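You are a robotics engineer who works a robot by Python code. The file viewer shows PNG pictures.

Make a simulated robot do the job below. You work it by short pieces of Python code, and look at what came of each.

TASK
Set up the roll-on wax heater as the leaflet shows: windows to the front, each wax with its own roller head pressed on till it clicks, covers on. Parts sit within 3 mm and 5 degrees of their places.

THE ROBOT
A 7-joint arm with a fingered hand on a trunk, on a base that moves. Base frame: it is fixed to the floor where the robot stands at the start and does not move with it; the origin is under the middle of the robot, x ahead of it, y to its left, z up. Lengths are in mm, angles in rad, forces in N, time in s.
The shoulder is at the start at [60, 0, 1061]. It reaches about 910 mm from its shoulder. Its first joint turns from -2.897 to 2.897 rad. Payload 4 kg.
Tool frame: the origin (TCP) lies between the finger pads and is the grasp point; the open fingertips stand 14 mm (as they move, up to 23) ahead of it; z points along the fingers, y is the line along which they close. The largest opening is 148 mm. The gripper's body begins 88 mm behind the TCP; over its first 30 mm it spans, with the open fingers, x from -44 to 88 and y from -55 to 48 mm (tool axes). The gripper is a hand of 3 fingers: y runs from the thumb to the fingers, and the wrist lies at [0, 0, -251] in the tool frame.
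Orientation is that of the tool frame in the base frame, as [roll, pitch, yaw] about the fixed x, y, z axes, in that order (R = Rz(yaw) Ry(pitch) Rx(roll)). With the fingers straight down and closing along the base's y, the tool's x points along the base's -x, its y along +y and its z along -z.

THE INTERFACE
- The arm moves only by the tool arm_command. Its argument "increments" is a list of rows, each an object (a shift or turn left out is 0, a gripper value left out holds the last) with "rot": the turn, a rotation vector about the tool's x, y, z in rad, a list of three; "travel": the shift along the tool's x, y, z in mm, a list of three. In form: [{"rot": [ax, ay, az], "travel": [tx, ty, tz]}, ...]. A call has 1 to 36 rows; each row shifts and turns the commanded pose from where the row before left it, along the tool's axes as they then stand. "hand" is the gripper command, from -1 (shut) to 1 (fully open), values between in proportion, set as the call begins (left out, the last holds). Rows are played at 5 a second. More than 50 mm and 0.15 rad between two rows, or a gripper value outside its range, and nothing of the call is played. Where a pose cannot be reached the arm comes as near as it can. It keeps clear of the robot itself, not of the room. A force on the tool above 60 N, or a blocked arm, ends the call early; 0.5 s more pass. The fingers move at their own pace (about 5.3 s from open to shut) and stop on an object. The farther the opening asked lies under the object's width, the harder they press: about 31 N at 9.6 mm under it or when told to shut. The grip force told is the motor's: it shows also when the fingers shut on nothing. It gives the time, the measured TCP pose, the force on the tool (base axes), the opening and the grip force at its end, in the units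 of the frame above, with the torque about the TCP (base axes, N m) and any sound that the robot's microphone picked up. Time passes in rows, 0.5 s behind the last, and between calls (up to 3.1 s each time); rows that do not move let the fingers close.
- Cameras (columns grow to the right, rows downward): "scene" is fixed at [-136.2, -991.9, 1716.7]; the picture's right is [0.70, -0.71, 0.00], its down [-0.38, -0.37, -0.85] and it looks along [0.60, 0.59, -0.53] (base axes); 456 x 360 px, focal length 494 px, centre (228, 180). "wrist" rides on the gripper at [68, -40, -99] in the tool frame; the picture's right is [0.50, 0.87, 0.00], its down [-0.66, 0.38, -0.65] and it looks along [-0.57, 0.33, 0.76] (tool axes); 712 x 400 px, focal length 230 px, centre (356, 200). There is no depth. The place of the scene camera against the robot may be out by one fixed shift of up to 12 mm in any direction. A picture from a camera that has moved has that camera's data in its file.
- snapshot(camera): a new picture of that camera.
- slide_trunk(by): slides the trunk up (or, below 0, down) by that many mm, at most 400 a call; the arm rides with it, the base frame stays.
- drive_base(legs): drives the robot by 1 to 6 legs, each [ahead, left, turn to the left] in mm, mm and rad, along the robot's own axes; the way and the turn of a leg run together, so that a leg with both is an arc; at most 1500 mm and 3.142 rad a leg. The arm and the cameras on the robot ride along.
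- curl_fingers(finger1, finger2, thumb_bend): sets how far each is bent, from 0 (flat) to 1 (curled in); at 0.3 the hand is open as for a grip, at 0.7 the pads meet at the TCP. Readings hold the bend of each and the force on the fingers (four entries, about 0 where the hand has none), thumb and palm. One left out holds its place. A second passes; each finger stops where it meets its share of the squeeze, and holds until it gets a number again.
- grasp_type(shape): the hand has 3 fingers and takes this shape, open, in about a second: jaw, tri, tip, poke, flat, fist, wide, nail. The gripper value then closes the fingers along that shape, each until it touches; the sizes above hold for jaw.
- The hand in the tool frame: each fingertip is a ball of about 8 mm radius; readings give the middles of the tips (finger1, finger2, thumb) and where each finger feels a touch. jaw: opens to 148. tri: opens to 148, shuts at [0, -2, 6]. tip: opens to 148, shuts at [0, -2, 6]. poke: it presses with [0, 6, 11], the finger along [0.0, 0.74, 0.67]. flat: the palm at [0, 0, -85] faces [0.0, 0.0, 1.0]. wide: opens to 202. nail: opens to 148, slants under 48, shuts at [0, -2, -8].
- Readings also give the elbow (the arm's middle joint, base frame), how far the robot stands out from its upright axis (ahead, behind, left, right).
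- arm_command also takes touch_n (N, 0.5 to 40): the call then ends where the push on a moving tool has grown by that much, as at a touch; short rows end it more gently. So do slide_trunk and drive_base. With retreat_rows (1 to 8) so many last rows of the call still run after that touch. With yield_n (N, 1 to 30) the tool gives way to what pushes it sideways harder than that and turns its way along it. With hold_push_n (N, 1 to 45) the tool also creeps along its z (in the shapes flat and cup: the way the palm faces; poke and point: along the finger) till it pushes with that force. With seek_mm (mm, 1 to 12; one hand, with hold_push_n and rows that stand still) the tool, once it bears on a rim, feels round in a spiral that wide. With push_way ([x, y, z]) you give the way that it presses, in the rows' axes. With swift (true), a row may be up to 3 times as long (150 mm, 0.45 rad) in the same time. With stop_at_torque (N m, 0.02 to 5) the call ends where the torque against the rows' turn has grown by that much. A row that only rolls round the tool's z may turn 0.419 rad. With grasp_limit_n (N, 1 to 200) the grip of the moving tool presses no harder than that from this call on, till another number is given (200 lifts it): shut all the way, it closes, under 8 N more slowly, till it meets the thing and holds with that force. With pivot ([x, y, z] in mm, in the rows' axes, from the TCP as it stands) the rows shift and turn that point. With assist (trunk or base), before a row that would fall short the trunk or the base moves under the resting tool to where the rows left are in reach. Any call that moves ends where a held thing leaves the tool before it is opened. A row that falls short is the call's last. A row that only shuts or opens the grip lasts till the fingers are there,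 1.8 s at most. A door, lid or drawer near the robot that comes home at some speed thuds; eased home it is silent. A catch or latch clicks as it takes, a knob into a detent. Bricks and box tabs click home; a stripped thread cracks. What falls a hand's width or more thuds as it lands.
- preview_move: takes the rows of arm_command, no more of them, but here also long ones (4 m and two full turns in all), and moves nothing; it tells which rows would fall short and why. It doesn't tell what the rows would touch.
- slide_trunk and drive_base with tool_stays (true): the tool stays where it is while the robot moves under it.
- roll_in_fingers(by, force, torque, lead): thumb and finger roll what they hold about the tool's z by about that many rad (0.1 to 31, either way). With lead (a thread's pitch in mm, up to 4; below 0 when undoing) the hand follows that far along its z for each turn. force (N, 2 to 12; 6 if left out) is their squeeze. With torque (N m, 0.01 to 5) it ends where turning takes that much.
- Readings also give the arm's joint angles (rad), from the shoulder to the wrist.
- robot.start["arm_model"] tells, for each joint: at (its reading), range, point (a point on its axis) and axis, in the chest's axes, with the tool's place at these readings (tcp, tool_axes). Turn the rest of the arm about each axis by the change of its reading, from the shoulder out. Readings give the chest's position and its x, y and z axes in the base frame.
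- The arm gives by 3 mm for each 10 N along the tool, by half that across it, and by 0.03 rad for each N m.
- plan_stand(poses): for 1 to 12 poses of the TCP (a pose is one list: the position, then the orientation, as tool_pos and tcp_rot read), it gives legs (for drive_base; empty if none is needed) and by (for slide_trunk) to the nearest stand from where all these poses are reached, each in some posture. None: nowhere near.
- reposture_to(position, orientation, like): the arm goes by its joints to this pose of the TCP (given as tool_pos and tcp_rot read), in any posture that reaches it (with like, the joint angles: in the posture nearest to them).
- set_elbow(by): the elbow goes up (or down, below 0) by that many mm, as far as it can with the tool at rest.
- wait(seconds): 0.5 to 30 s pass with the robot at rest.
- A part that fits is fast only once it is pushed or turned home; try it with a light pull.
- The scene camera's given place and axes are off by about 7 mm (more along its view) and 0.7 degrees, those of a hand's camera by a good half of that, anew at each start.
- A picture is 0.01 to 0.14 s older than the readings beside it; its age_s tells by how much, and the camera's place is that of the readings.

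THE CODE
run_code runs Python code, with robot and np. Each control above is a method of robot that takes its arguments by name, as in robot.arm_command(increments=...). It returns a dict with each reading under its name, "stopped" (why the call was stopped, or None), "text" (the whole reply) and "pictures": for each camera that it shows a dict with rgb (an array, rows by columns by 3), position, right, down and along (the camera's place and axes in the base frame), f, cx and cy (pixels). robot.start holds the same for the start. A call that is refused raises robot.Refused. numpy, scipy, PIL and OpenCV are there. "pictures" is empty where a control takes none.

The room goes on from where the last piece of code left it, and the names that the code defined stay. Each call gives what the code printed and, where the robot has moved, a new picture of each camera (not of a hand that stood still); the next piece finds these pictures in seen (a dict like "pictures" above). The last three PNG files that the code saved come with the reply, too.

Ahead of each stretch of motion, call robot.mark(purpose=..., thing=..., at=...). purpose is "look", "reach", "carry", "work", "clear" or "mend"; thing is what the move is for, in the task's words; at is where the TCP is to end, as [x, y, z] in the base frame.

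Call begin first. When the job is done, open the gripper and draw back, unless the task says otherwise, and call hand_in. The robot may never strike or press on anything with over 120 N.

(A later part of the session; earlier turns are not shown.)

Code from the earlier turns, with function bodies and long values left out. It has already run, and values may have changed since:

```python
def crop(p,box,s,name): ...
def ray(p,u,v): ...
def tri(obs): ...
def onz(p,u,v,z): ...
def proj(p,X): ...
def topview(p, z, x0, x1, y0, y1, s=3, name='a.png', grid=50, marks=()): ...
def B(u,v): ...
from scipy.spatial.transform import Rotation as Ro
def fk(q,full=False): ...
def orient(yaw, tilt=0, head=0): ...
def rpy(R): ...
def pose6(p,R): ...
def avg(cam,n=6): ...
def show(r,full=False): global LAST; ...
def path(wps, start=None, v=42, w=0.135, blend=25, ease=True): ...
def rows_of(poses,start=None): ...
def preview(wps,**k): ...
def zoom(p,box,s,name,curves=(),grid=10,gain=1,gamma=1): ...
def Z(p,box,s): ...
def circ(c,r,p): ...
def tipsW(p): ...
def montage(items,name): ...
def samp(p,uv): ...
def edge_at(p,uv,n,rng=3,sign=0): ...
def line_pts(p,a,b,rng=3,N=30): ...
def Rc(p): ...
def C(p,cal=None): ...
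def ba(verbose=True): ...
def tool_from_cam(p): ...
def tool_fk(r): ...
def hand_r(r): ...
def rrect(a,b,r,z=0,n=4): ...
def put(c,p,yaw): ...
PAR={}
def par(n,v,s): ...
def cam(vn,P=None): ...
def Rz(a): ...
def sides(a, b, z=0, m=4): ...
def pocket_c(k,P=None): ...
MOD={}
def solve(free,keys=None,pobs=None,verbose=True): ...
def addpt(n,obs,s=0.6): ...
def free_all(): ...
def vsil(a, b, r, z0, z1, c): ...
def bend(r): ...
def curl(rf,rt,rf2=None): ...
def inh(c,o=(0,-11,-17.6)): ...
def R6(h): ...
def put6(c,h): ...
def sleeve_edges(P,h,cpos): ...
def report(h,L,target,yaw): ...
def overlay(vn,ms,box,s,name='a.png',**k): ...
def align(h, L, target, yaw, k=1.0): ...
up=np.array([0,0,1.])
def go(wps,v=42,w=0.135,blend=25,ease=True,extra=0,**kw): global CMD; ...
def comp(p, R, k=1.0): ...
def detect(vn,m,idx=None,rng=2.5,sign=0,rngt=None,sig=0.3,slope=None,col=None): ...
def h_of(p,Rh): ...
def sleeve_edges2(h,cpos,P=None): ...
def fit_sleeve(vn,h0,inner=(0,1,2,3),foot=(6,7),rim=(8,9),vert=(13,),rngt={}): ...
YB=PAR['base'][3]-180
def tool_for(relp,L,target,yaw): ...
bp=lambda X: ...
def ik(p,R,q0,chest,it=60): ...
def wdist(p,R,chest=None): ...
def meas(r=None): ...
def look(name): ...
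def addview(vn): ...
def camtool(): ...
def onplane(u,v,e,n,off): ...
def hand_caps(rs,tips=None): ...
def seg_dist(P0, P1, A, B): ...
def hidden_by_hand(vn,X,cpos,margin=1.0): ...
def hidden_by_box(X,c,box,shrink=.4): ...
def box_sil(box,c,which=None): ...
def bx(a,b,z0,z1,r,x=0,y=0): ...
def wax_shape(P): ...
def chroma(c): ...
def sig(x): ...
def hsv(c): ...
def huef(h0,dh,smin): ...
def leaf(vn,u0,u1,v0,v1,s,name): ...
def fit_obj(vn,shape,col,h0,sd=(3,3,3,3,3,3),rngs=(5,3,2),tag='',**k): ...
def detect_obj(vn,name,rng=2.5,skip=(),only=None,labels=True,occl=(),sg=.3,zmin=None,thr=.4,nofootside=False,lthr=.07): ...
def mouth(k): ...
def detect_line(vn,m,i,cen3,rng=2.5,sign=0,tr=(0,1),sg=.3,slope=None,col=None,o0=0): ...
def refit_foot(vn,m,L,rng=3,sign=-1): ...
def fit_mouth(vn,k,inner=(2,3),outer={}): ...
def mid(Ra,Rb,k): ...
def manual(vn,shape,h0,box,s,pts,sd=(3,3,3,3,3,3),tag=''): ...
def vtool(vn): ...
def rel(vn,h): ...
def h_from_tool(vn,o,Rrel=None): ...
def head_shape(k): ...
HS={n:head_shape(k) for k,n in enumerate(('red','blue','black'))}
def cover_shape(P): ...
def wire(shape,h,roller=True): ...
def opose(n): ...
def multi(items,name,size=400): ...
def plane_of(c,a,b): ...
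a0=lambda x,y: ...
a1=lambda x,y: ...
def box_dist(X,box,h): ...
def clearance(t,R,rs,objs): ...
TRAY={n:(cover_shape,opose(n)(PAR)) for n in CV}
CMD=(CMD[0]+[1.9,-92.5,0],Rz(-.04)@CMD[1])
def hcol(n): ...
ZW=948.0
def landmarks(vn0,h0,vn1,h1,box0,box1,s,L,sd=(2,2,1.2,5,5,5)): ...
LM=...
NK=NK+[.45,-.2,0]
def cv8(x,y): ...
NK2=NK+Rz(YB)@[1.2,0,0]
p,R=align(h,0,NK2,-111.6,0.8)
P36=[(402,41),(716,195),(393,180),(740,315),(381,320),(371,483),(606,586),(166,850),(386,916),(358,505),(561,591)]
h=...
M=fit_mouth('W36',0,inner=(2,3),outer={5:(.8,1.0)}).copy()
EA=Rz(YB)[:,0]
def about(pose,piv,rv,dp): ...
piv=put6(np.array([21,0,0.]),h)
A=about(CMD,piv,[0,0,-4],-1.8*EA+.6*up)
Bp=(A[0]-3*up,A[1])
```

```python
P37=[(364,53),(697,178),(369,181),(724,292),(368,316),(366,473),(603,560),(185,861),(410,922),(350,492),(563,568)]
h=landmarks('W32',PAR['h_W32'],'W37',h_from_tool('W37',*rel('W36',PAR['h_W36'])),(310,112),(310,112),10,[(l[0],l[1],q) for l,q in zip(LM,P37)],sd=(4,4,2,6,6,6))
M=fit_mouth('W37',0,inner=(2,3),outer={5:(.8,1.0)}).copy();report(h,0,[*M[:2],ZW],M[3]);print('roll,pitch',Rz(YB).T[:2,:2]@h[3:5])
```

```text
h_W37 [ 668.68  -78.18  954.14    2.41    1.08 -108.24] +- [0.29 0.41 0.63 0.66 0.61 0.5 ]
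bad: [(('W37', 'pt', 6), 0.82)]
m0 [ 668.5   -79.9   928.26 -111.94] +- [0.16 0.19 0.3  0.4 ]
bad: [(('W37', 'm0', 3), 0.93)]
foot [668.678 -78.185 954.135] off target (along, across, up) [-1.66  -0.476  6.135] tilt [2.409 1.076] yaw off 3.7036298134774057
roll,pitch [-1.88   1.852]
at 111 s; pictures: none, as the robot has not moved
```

```python
r=go([(CMD[0]-7*up+.5*EA,CMD[1])],v=1.5,blend=0,ease=False,extra=2)
W38,S38=look('38')
zoom(cam('W38'),(310,102,395,215),10,'a.png')
zoom(cam('S38'),(185,165,225,205),16,'b.png',grid=20)
```

```text
clock: 112.3 | tool_pos: [676.0, -83.5, 980.0] | tcp_rot: [-3.135, -0.003, 1.112] | contact_force: [1.5, 0.2, 8.3] | mean force: [0.44, 0.48, 8.31] | ft_torque: [0.08, -0.08, -0.07] | opening: 13.3 | grip_force: 17.2 | bend: [0.67, 0.7, 0.65] | finger forces: [15.6, 4.7, 0.1, 0.1, 13.3, 0.1] | fingertips: [[13.0, 3.8, 6.0], [-5.8, 7.2, 4.5], [-0.2, -21.5, 7.4]] | touch: [[13.6, 0.6, 12.3], [-7.2, 0.8, 5.2], [2.0, -15.6, 8.1]] | joint angles: [-1.361, 0.747, -1.251, 1.688, 0.747, 1.272, 0.405] | joints allow a turn about the tool's z of: [2.967, -3.84] | chest position: [216.0, -316.0, 1061.0] | heard: snap
  rows 7 at [676.013 -83.946 980.071] err [-0.159  0.899  2.804] [ 0.52 -0.38  0.08]
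at 112 s; pictures: scene, wrist, a.png, b.png
```

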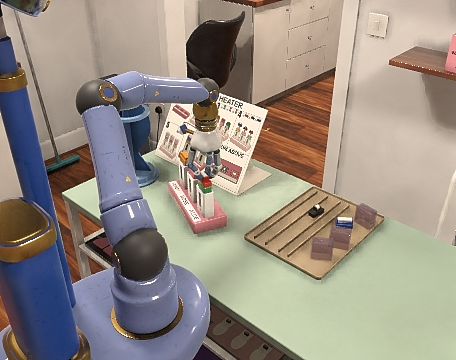

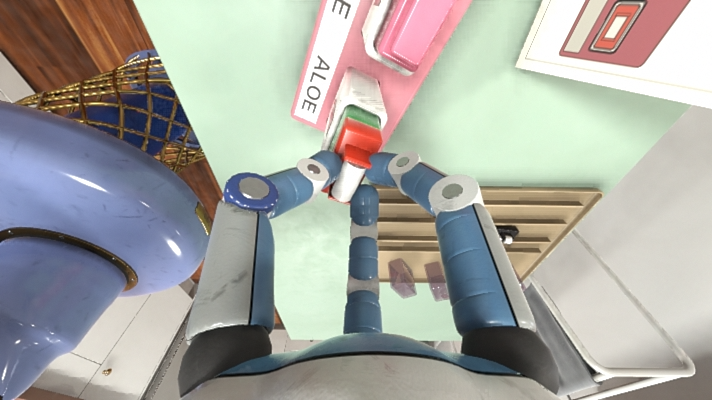

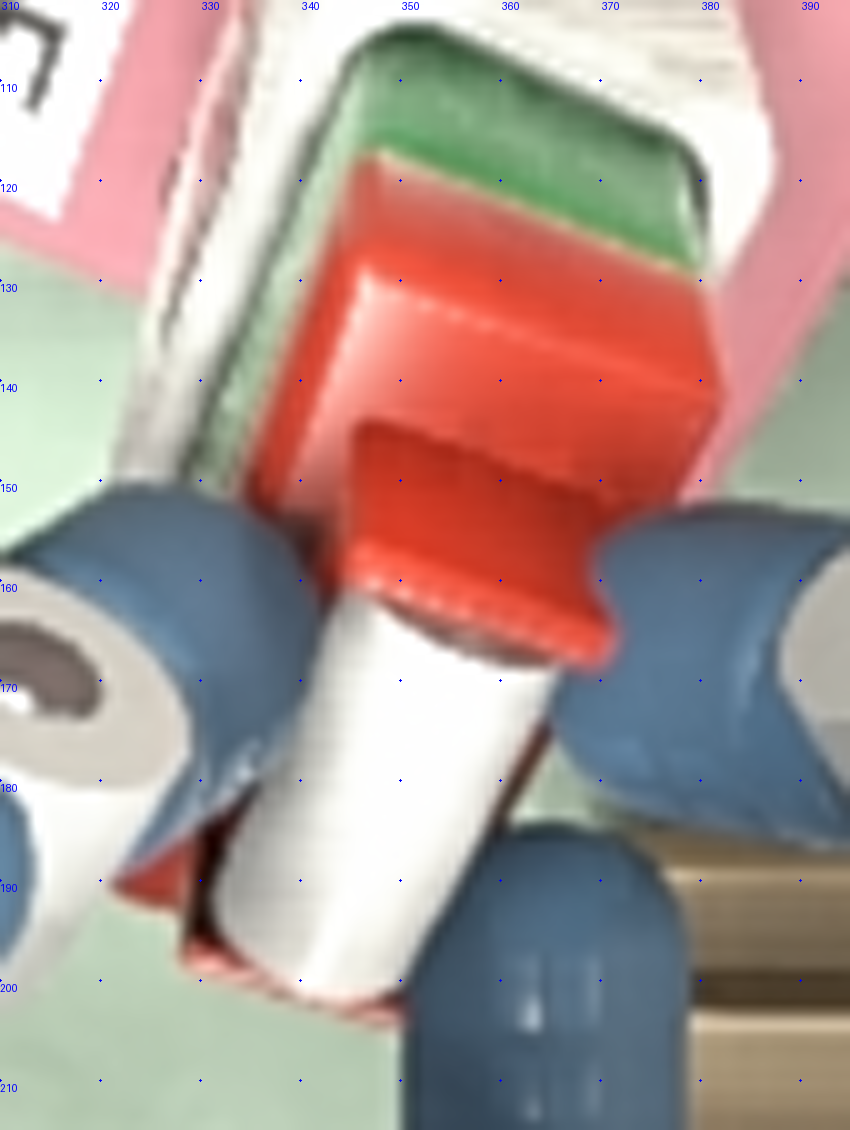

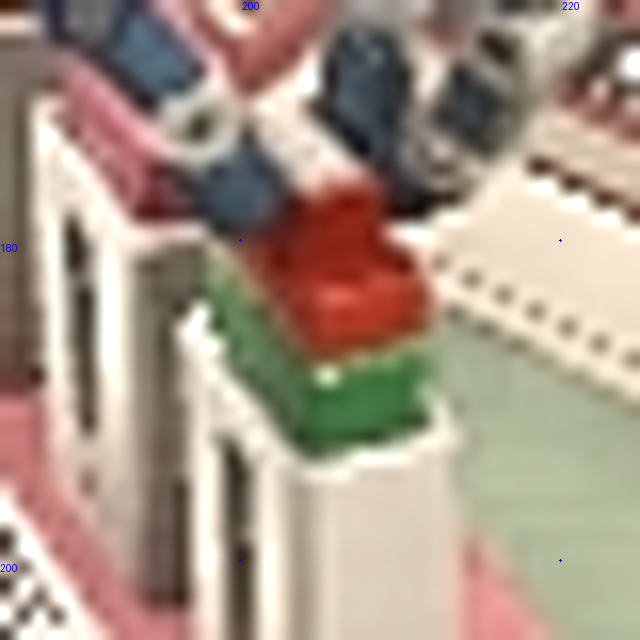

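```python
r=go([(CMD[0]-2.5*up,CMD[1])],v=1.3,blend=0,ease=False,extra=2)
W39,S39=look('39')
r=go([(CMD[0]+9.5*up,CMD[1])],v=3.2,blend=0,ease=False,extra=2)
W40,S40=look('40')
for j,vn in enumerate(('W39','W40')):
    zoom(cam(vn),(310,90,395,215),8,'/tmp/z/%d.bmp'%j);zoom(cam('S'+vn[1:]),(185,165,225,205),16,'/tmp/z/s%d.bmp'%j,grid=10)
montage(['/tmp/z/0.bmp','/tmp/z/1.bmp'],'a.png');montage(['/tmp/z/s0.bmp','/tmp/z/s1.bmp'],'b.png')
```

```text
clock: 113.6 | tool_pos: [676.7, -82.7, 979.0] | tcp_rot: [-3.137, 0.001, 1.119] | contact_force: [-0.8, 1.4, 11.6] | mean force: [0.25, 2.22, 11.59] | ft_torque: [-0.14, -0.04, 0.09] | opening: 13.3 | grip_force: 15.8 | bend: [0.69, 0.68, 0.65] | finger forces: [1.5, 18.6, 0.1, 0.0, 11.6, 0.0] | fingertips: [[7.1, 9.4, 5.4], [-7.1, 8.1, 5.4], [0.1, -19.2, 6.7]] | touch: [[5.6, 3.0, 7.1], [-9.0, 3.5, 11.6], [0.3, -14.1, 7.2]] | joint angles: [-1.36, 0.75, -1.248, 1.684, 0.744, 1.274, 0.403] | joints allow a turn about the tool's z of: [2.967, -3.84] | chest position: [216.7, -317.7, 1061.3]
  rows 4 at [676.016 -83.087 978.69 ] err [-0.156  1.757  3.923] [ 0.28 -0.42  0.48]
clock: 114.7 | tool_pos: [675.5, -83.1, 984.0] | tcp_rot: [-3.137, -0.001, 1.113] | contact_force: [0.3, -0.1, -1.4] | mean force: [0.62, 0.17, -1.17] | ft_torque: [-0.03, -0.09, -0.01] | opening: 14.1 | grip_force: 13.9 | bend: [0.66, 0.67, 0.64] | finger forces: [8.4, 7.3, 0.0, 0.0, 12.4, 0.1] | fingertips: [[13.3, 5.1, 7.8], [-10.2, 7.2, 5.9], [0.2, -20.4, 6.1]] | touch: [[12.6, 0.2, 9.7], [-11.2, 1.0, 6.0], [0.3, -15.6, 7.0]] | joint angles: [-1.361, 0.74, -1.253, 1.679, 0.735, 1.283, 0.41] | joints allow a turn about the tool's z of: [2.967, -3.84] | chest position: [217.3, -317.9, 1062.5]
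  rows 5 at [675.343 -83.434 983.931] err [-0.829  1.411 -0.336] [ 0.37 -0.38  0.16]
at 115 s; pictures: scene, wrist, a.png, b.png
```

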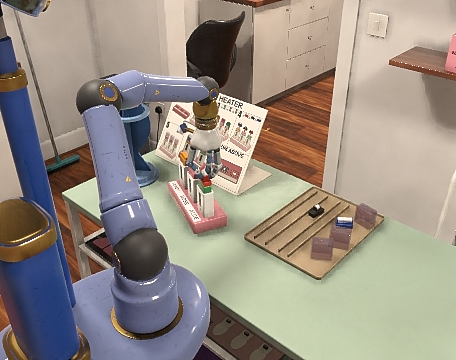

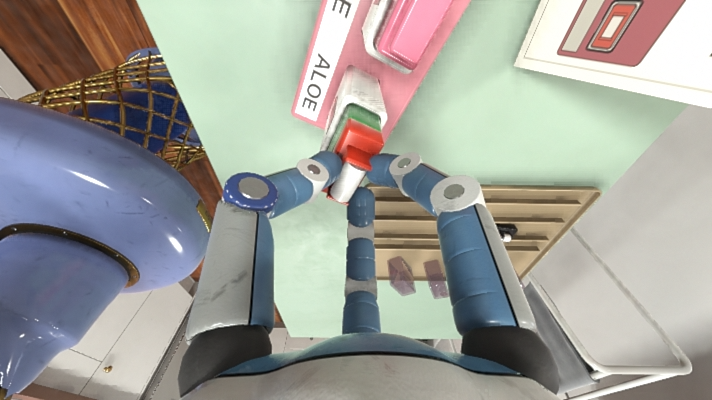

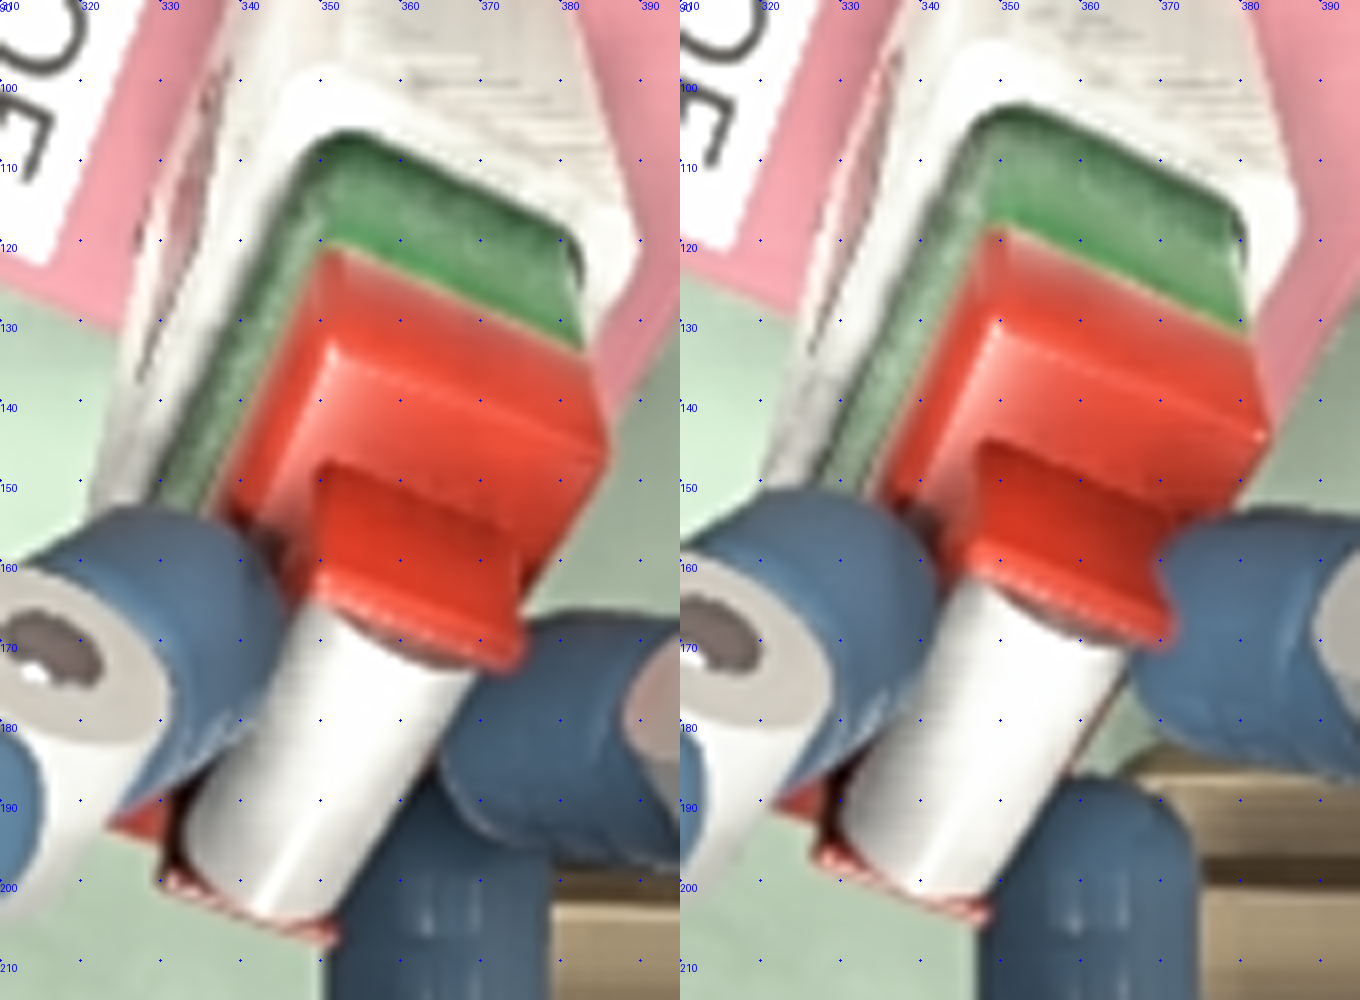

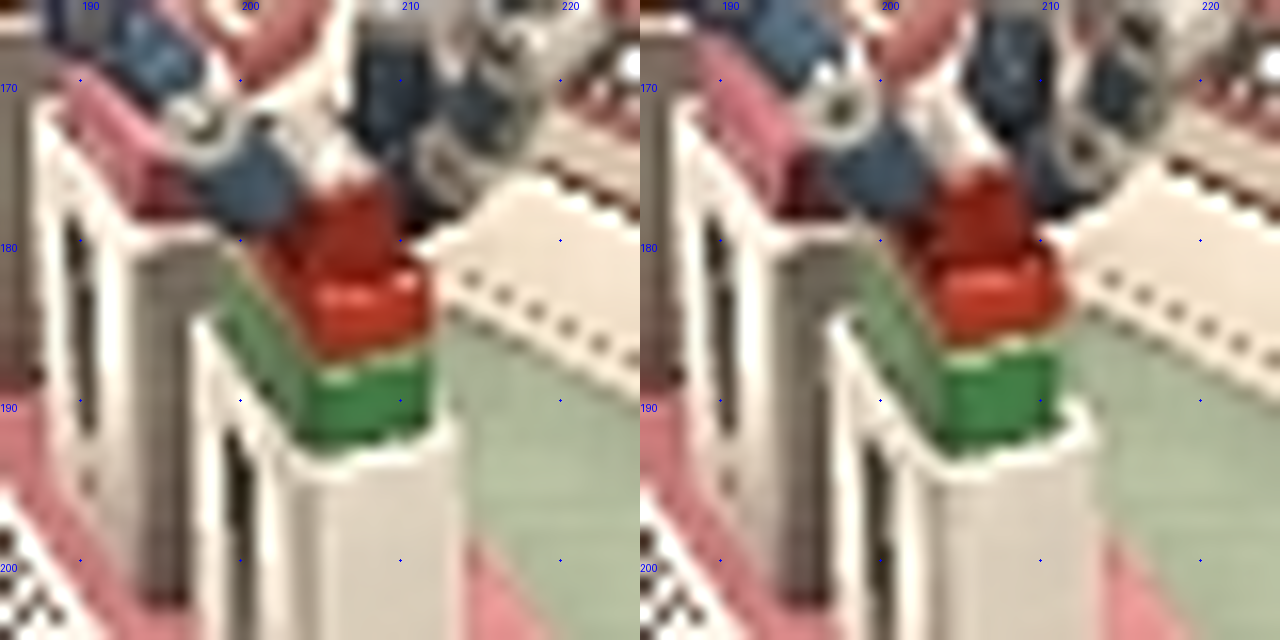

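```python
r=go([(CMD[0]-3.6*up,CMD[1])],v=3.6,blend=0,ease=False)
zoom(cam('W31'),(600,80,712,230),7,'a.png')
topview(cam('W30'),814,880,1010,-360,-240,7,'/tmp/z/1.bmp',10,marks=[wire(HS['black'],opose('black')(PAR))[0]])
topview(cam('W21'),814,880,1010,-360,-240,7,'/tmp/z/2.bmp',10,marks=[wire(HS['black'],opose('black')(PAR))[0]])
montage(['/tmp/z/1.bmp','/tmp/z/2.bmp'],'b.png')
```

```text
clock: 115.4 | tool_pos: [675.7, -84.8, 980.0] | tcp_rot: [-3.137, -0.001, 1.113] | contact_force: [-0.8, -0.2, 0.4] | ft_torque: [0.01, -0.09, 0.04] | opening: 14.4 | grip_force: 13.1 | bend: [0.67, 0.67, 0.64] | finger forces: [8.4, 6.4, 0.0, 0.0, 10.5, 0.0] | fingertips: [[13.3, 5.1, 7.8], [-10.2, 7.2, 5.9], [0.2, -20.4, 6.1]] | touch: [[12.7, 0.8, 9.6], [-11.1, 0.5, 6.7], [0.1, -15.6, 6.9]] | joint angles: [-1.361, 0.744, -1.248, 1.686, 0.738, 1.274, 0.408] | joints allow a turn about the tool's z of: [2.967, -3.84] | chest position: [217.3, -317.9, 1062.6]
  rows 1 at [675.455 -84.185 980.041] err [-0.716  0.659 -0.626] [ 0.4  -0.38  0.13]
at 115 s; pictures: scene, wrist, a.png, b.png
```

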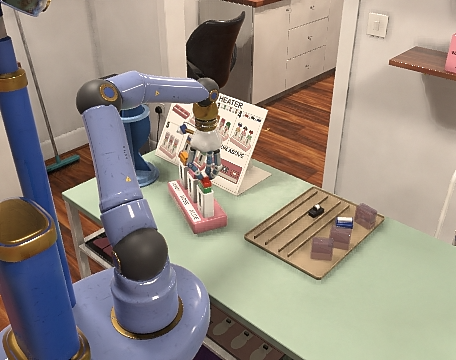

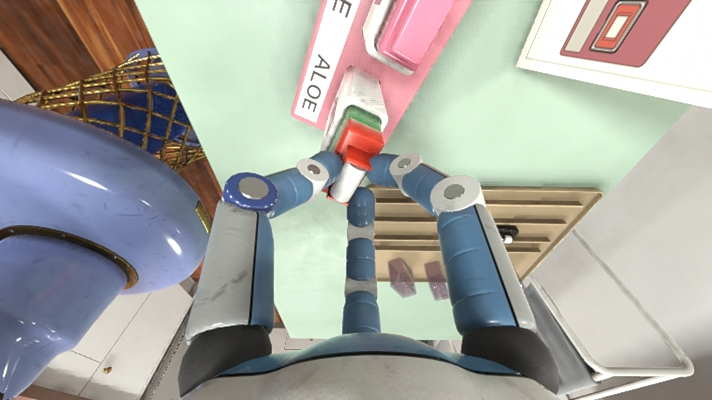

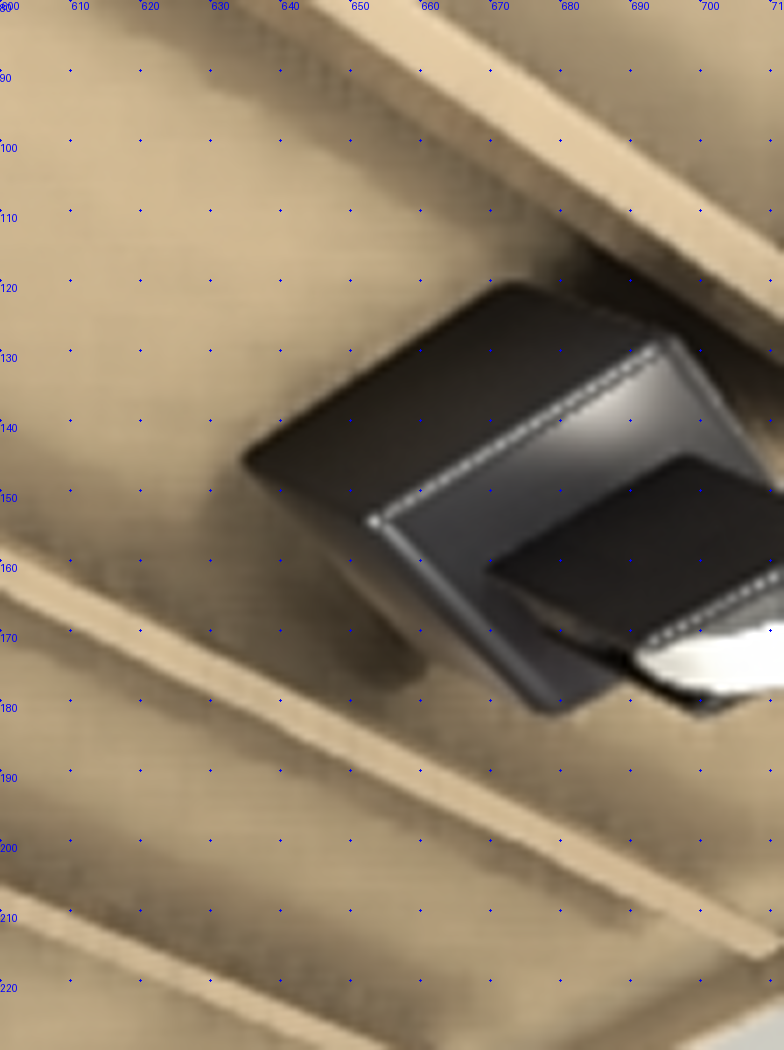

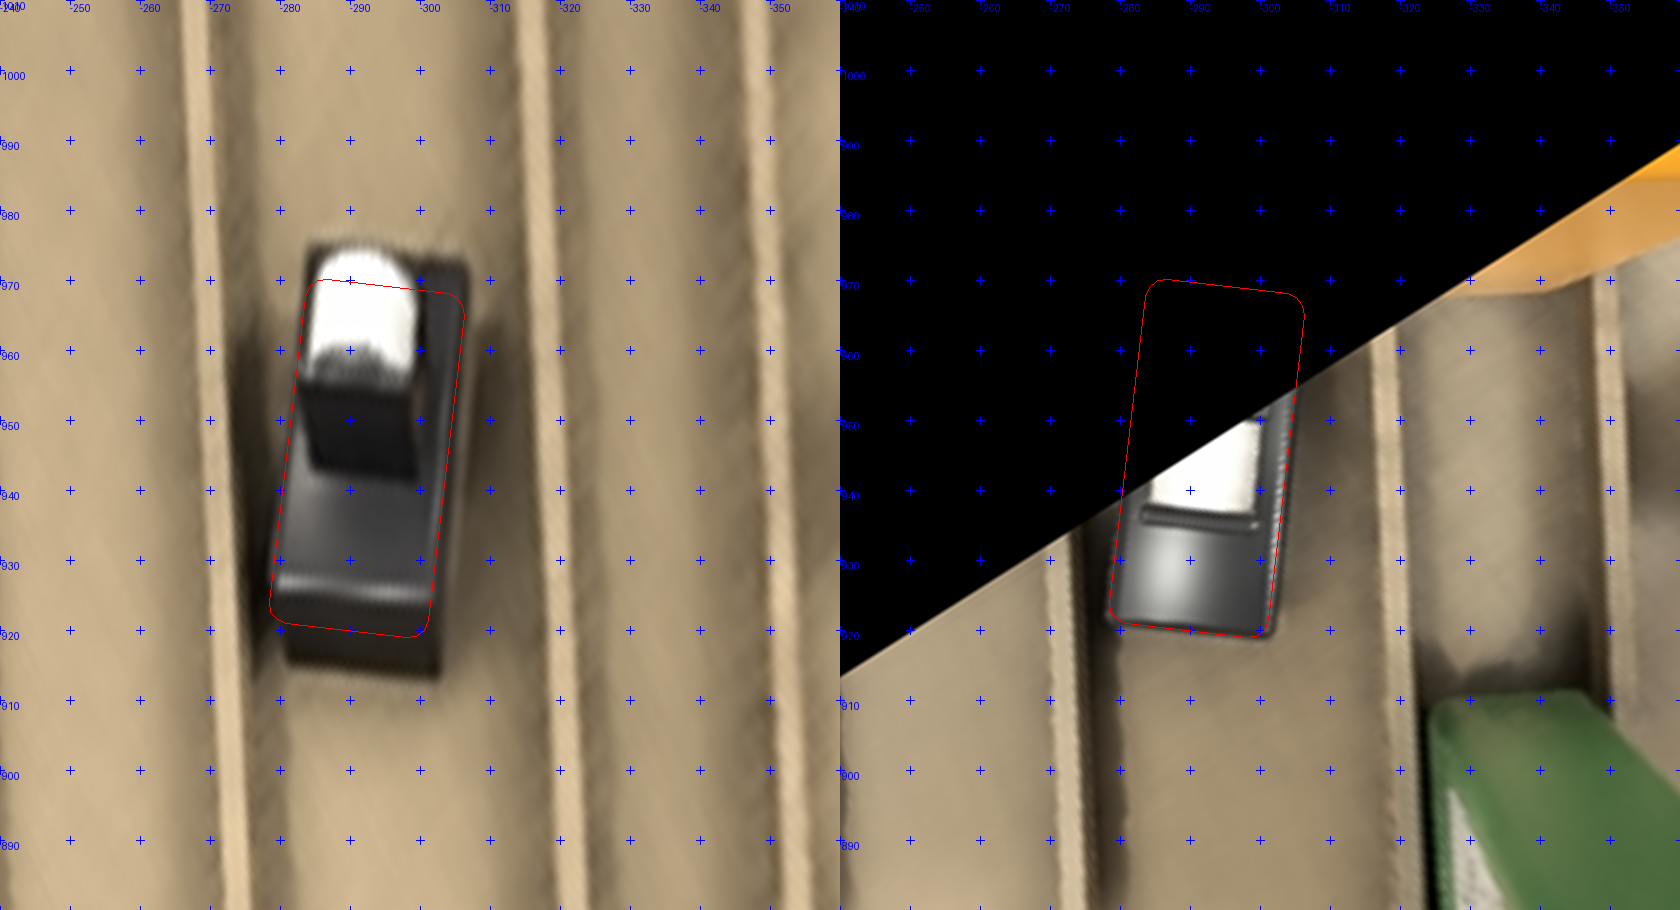

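```python
p0,R0=CMD
robot.mark(purpose='clear',thing='red roller head',at=[p0[0],p0[1],1020])
curl(25,35)
W41,S41=look('41')
R=orient(-6.7-180,5,-6.7);t=np.array([*PAR['oblack'][:2],828.6])-R@[0,-10.5,6]
wp=[([p0[0],p0[1],1025],R0),([t[0]-10,t[1]+8,900],R),(t+24*up,R)]
print([wdist(*w) for w in wp+[(t,R)]],clearance(t,R,(25,25,35),TRAY))
preview(wp+[(t,R)])
robot.mark(purpose='reach',thing='black roller head',at=t.tolist())
go(wp,blend=20)
W42,S42=look('42')
h,m=fit_obj('W42',HS['black'],hcol('black'),opose('black')(PAR)-[0,0,0,0,0,180],sd=(3,3,.7,.1,.1,2),rngs=(4,2.5,2),skip=(15,));print(PAR['oblack'])
overlay('W42',[m],(300,90,400,200),10)
zoom(cam('W41'),(300,90,400,215),8,'b.png')
```

```text
clock: 116.6 | tool_pos: [675.6, -84.8, 980.0] | tcp_rot: [-3.135, 0.003, 1.114] | contact_force: [-0.2, 0.0, 0.9] | mean force: [0.01, 0.07, -0.36] | ft_torque: [-0.01, 0.01, -0.04] | opening: 39.2 | grip_force: 0.0 | bend: [0.6, 0.6, 0.55] | finger forces: [0.0, 0.0, 0.0, 0.0, 0.0, 0.1] | fingertips: [[23.2, 12.9, 5.7], [-22.5, 12.6, 6.2], [0.0, -34.8, 6.0]] | joint angles: [-1.358, 0.744, -1.248, 1.684, 0.738, 1.278, 0.408] | chest position: [217.2, -317.9, 1062.6]
[np.float64(511.67078745876097), np.float64(640.3175922897173), np.float64(645.6834914607138), np.float64(644.4176544363429)] {'c0': 112.2, 'c1': 67.2, 'c2': 53.1, 'red': 154.3, 'blue': 44.3, 'black': 5.7}
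14 rows
every row is in reach
fingertips at the last pose, as now bent (base frame): [[965.0, -316.0, 830.0], [920.0, -311.0, 826.0], [948.0, -264.0, 828.0]]
clock: 119.7 | tool_pos: [942.1, -301.4, 859.0] | tcp_rot: [-3.139, -0.087, -0.116] | contact_force: [-0.5, -0.4, -0.3] | ft_torque: [-0.04, -0.02, -0.02] | opening: 39.3 | grip_force: 0.0 | bend: [0.6, 0.6, 0.55] | finger forces: [0.0, 0.0, 0.0, 0.1, 0.1, 0.0] | fingertips: [[23.2, 12.9, 5.7], [-22.5, 12.6, 6.2], [0.0, -34.8, 6.0]] | joint angles: [-0.333, 1.346, -1.126, 0.691, 1.101, 1.391, 1.401] | joints allow a turn about the tool's z of: [1.571, -4.538] | chest position: [217.2, -317.9, 1063.0]
  rows 13 at [ 942.064 -301.937  858.491] err [-0.662  0.838 -0.086] [ 0.12 -0.04  0.1 ]
h_W42 [ 944.47 -292.41  806.47    0.      0.   -186.73] +- [3.  3.  0.7 0.1 0.1 2. ]
bad: []
[ 944.47  -292.407   -6.731]
at 120 s; pictures: scene, wrist, a.png, b.png
```

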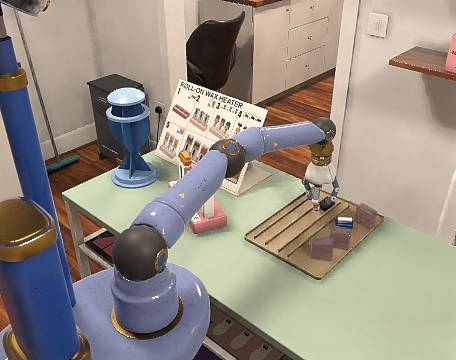

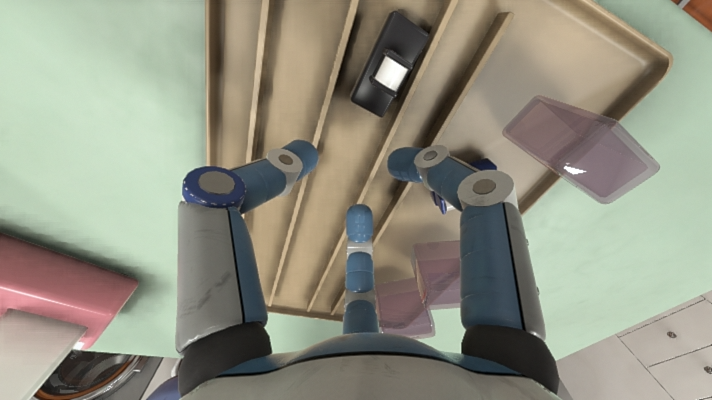

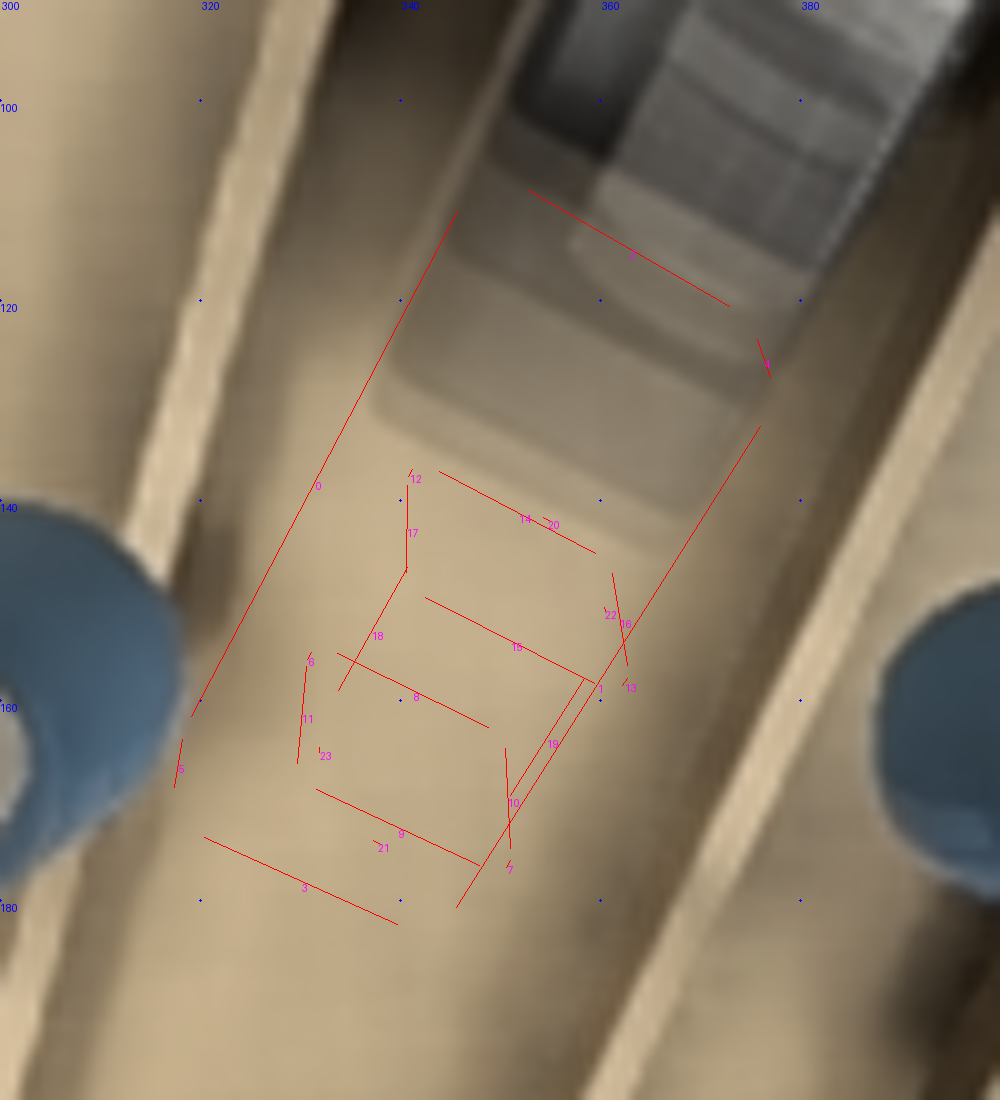

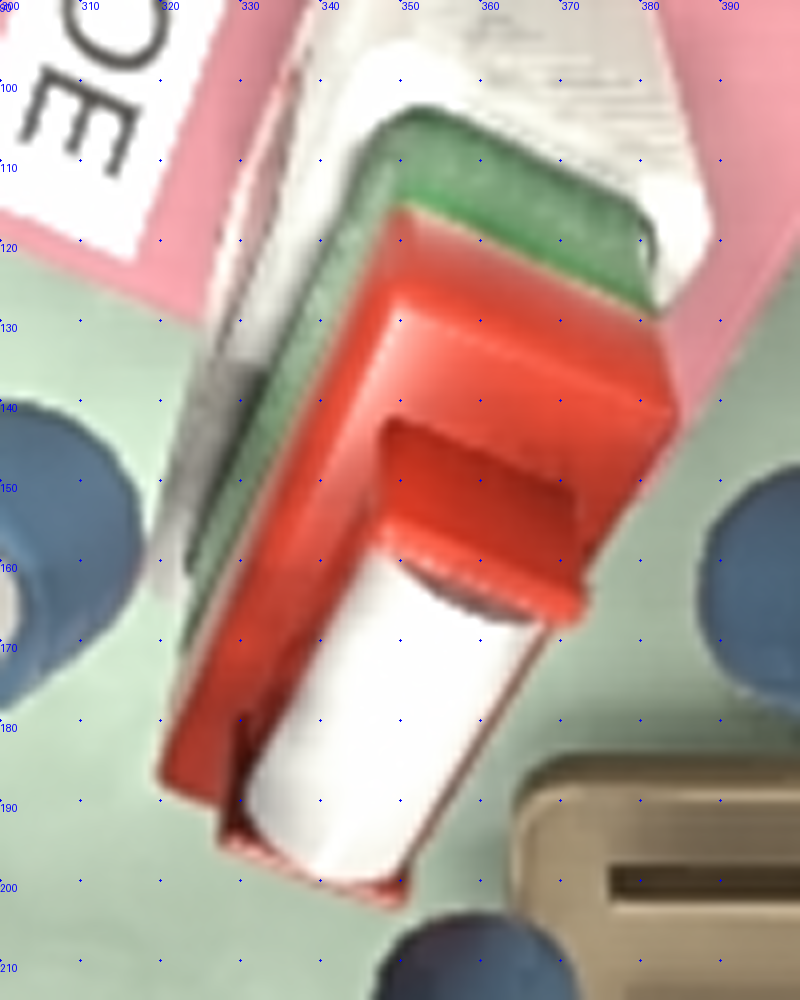

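```python
r=robot.snapshot(camera='wrist');print(r['text'],r.get('clock'))
W43,S43=look('43')
c=cam('W43');A=onz(c,391,72,834);print(A)
h,m=fit_obj('W43',HS['black'],hcol('black'),[A[0],A[1],806.5,0,0,-186.7],sd=(5,5,.7,.1,.1,5),rngs=(5,4,2.5,2))
overlay('W43',[m],(335,0,445,130),8)
zoom(c,(0,0,712,400),2,'b.png',[w for n in ('c0','c1','c2','blue') for w in wire(*TRAY[n])[:2]],grid=0)
W43b=avg('wrist',2);print('change',np.abs(W43b['rgb']-W43['rgb'])[0:130,335:445].mean())
```

```text
taken None
[1000.363 -295.023  834.   ]
h_W43 [ 999.43 -296.38  806.36    0.      0.   -184.  ] +- [0.07 0.1  0.37 0.1  0.1  0.38]
bad: [(('W43', 'h_W43@W43', 1), 0.63), (('W43', 'h_W43@W43', 4), 0.74), (('W43', 'h_W43@W43', 5), 0.91), (('W43', 'h_W43@W43', 11), 0.8)]
change 2.7049303
at 120 s; pictures: a.png, b.png
```

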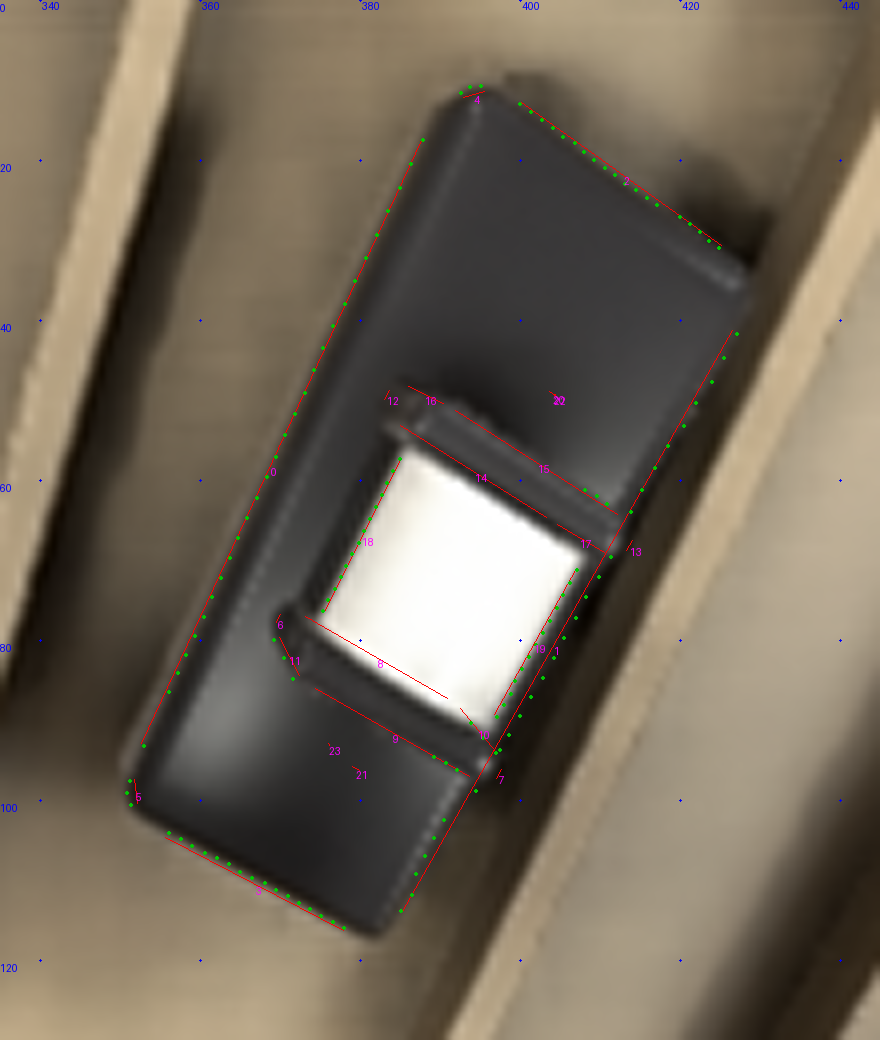

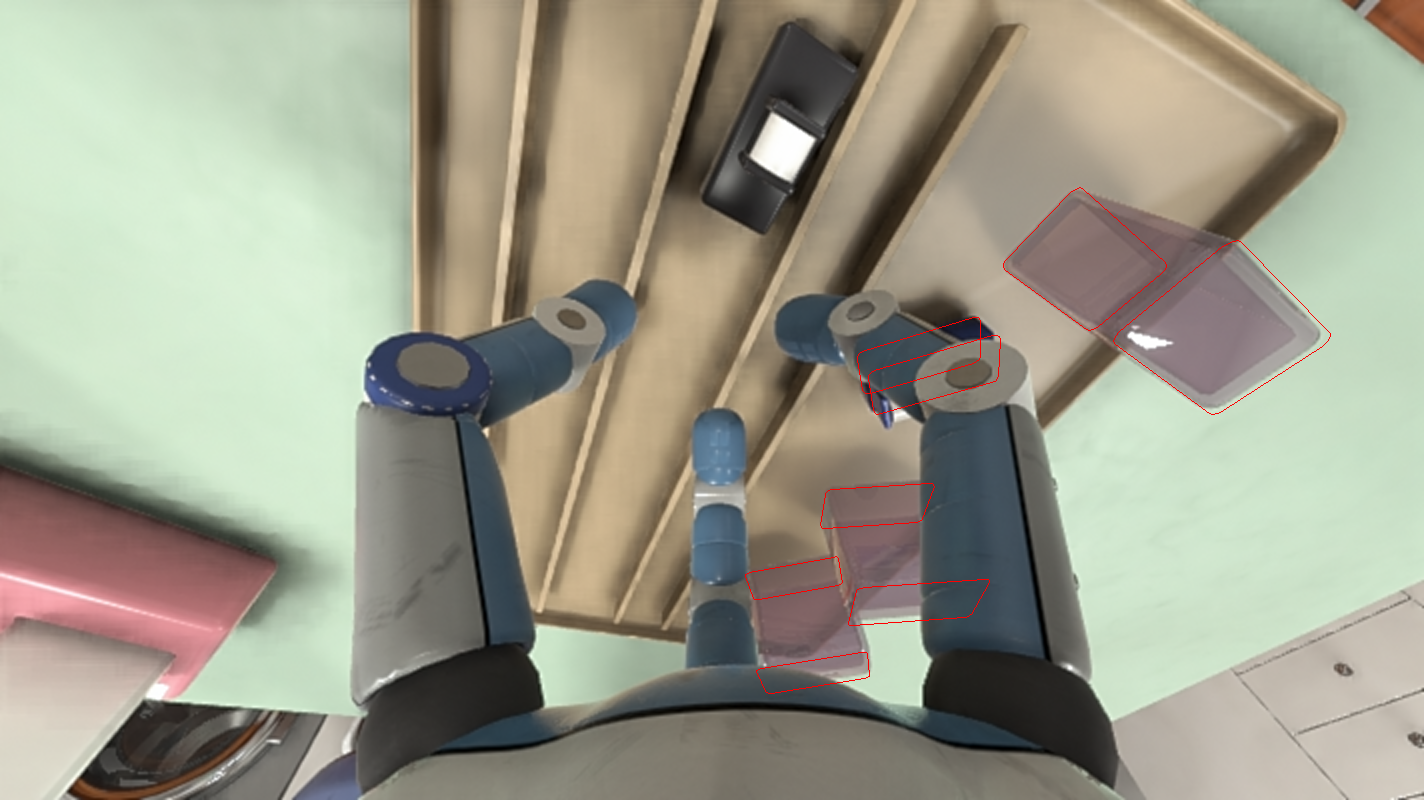

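```python
PAR['oblack'][:]=[h[0],h[1],h[5]+180];TRAY['black']=(HS['black'],opose('black')(PAR));TRAY.pop('red')
R=orient(h[5],17,h[5]+180);t=np.array([h[0],h[1],830.6])-R@[0,-10.3,6]
tc,Rc_=comp(t,R,.6)
wp=[(tc+26*up,Rc_),(tc,Rc_)]
print([wdist(*w) for w in wp],clearance(t,R,(26,26,35),TRAY))
print(min(clearance(a_,b_,(26,26,35),{'k':TRAY['black']})['k'] for a_,b_ in path(wp,v=5,blend=10)))
preview(wp)
robot.mark(purpose='reach',thing='black roller head',at=t.tolist())
go(wp,v=18,w=.07,blend=10)
W44,S44=look('44')
h,m=fit_obj('W44',HS['black'],hcol('black'),h,sd=(3,3,.5,.1,.1,2),rngs=(4,2.5,2));print(rel('W44',h)[0],'post',rel('W44',h+[0,0,24,0,0,0])[0])
overlay('W44',[m],(295,115,400,225),9)
```

```text
[np.float64(648.4614716869248), np.float64(647.4003221635153)] {'c0': 145.9, 'c1': 86.5, 'c2': 56.2, 'blue': 35.6, 'black': 4.7}
5.2
4 rows
every row is in reach
fingertips at the last pose, as now bent (base frame): [[1021.0, -319.0, 837.0], [977.0, -316.0, 824.0], [1002.0, -269.0, 831.0]]
clock: 121.5 | tool_pos: [999.1, -305.5, 836.5] | tcp_rot: [-3.139, -0.302, -0.071] | contact_force: [-0.3, 0.2, 0.9] | ft_torque: [-0.01, 0.0, 0.03] | opening: 39.3 | grip_force: 0.4 | bend: [0.6, 0.6, 0.55] | finger forces: [0.0, 0.6, 0.1, 0.0, 0.0, 0.1] | fingertips: [[23.2, 12.9, 5.7], [-22.5, 12.6, 6.2], [0.0, -34.8, 6.0]] | touch: [-, [-22.7, 10.0, 14.7], -] | joint angles: [-0.325, 1.41, -1.155, 0.667, 1.215, 1.155, 1.34] | joints allow a turn about the tool's z of: [1.571, -4.363] | chest position: [217.2, -318.0, 1062.5]
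  rows 6 at [ 998.647 -305.46   836.924] err [1.287 1.579 0.535] [ 0.23 -0.31  0.07]
h_W44 [1001.24 -296.24  806.55   -0.02   -0.09 -183.75] +- [0.12 0.12 0.36 0.1  0.1  0.48]
bad: [(('W44', 'h_W44@W44', 0), 0.89), (('W44', 'h_W44@W44', 1), 0.79), (('W44', 'h_W44@W44', 5), 0.74), (('W44', 'h_W44@W44', 15), 1.23)]
[-7.167 -9.282 29.611] post [-0.041 -9.354  6.694]
at 121 s; pictures: scene, wrist, a.png
```

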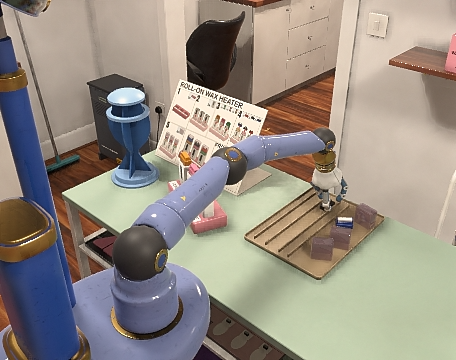

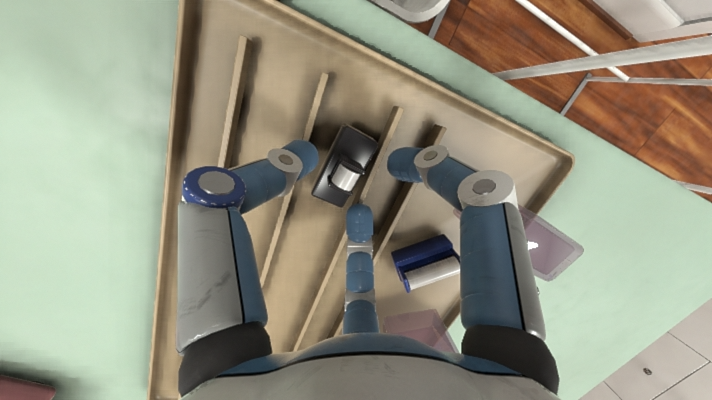

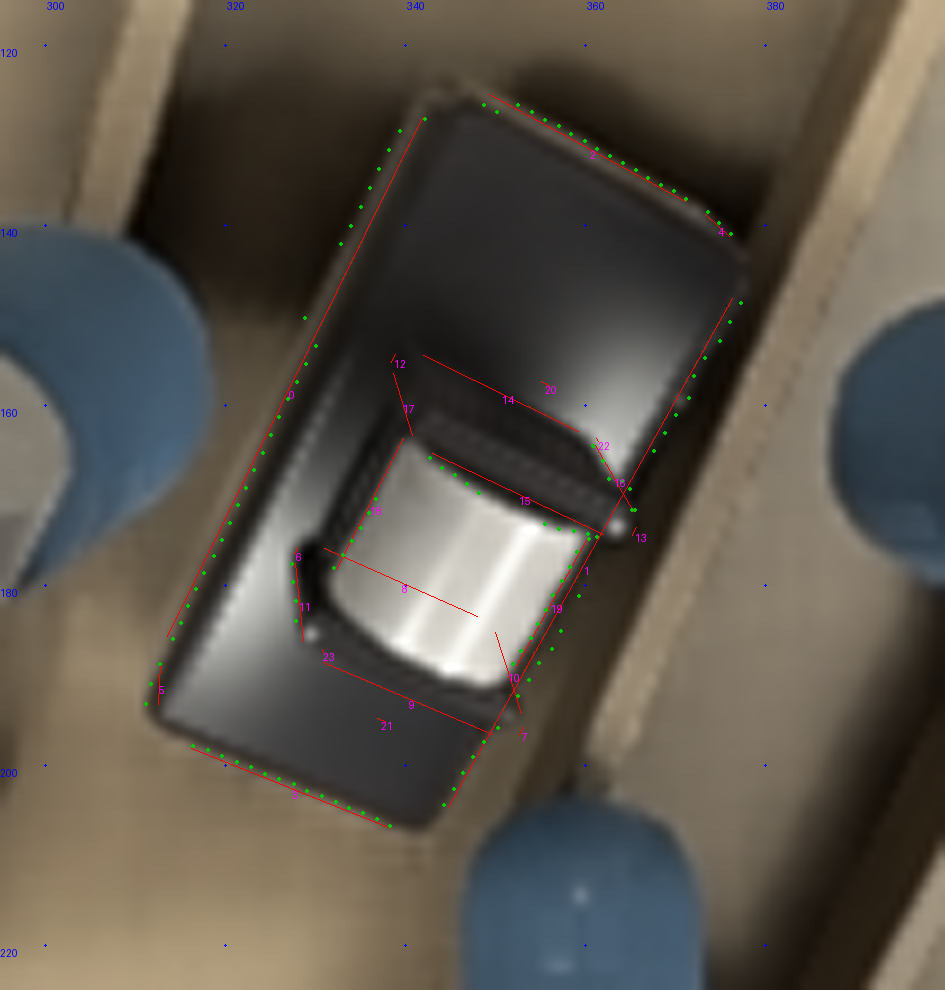

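```python
curl(16,28)
curl(9.5,17.5)
W45,S45=look('45')
zoom(cam('W44'),(305,115,390,215),10,'/tmp/z/1.bmp',gamma=.6);zoom(cam('W45'),(305,115,390,215),10,'/tmp/z/2.bmp',gamma=.6);montage(['/tmp/z/1.bmp','/tmp/z/2.bmp'],'a.png')
```

```text
clock: 122.4 | tool_pos: [999.2, -305.4, 836.1] | tcp_rot: [-3.139, -0.302, -0.071] | contact_force: [0.0, 0.4, 0.8] | mean force: [0.04, 0.11, 0.33] | ft_torque: [0.02, 0.03, -0.01] | opening: 24.4 | grip_force: 0.0 | bend: [0.65, 0.65, 0.59] | finger forces: [0.1, 0.0, 0.0, 0.0, 0.0, 0.1] | fingertips: [[14.8, 8.3, 5.7], [-14.5, 8.2, 6.8], [-0.4, -27.6, 6.1]] | joint angles: [-0.325, 1.41, -1.154, 0.667, 1.215, 1.154, 1.34] | chest position: [217.3, -318.0, 1062.5]
clock: 123.7 | tool_pos: [999.0, -305.7, 836.8] | tcp_rot: [-3.139, -0.302, -0.071] | contact_force: [-0.8, -0.4, 1.0] | mean force: [-0.03, 0.3, 1.73] | ft_torque: [0.02, 0.01, 0.03] | opening: 13.3 | grip_force: 16.2 | bend: [0.69, 0.67, 0.64] | finger forces: [6.6, 9.5, 0.0, 0.0, 16.0, 0.2] | fingertips: [[8.2, 7.2, 5.9], [-9.1, 7.0, 7.1], [0.0, -19.6, 6.4]] | touch: [[7.7, 1.9, 6.5], [-9.6, 3.0, 16.3], [0.4, -14.6, 7.3]] | joint angles: [-0.325, 1.41, -1.155, 0.665, 1.213, 1.157, 1.342] | chest position: [217.2, -318.0, 1062.5]
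at 124 s; pictures: scene, wrist, a.png
```

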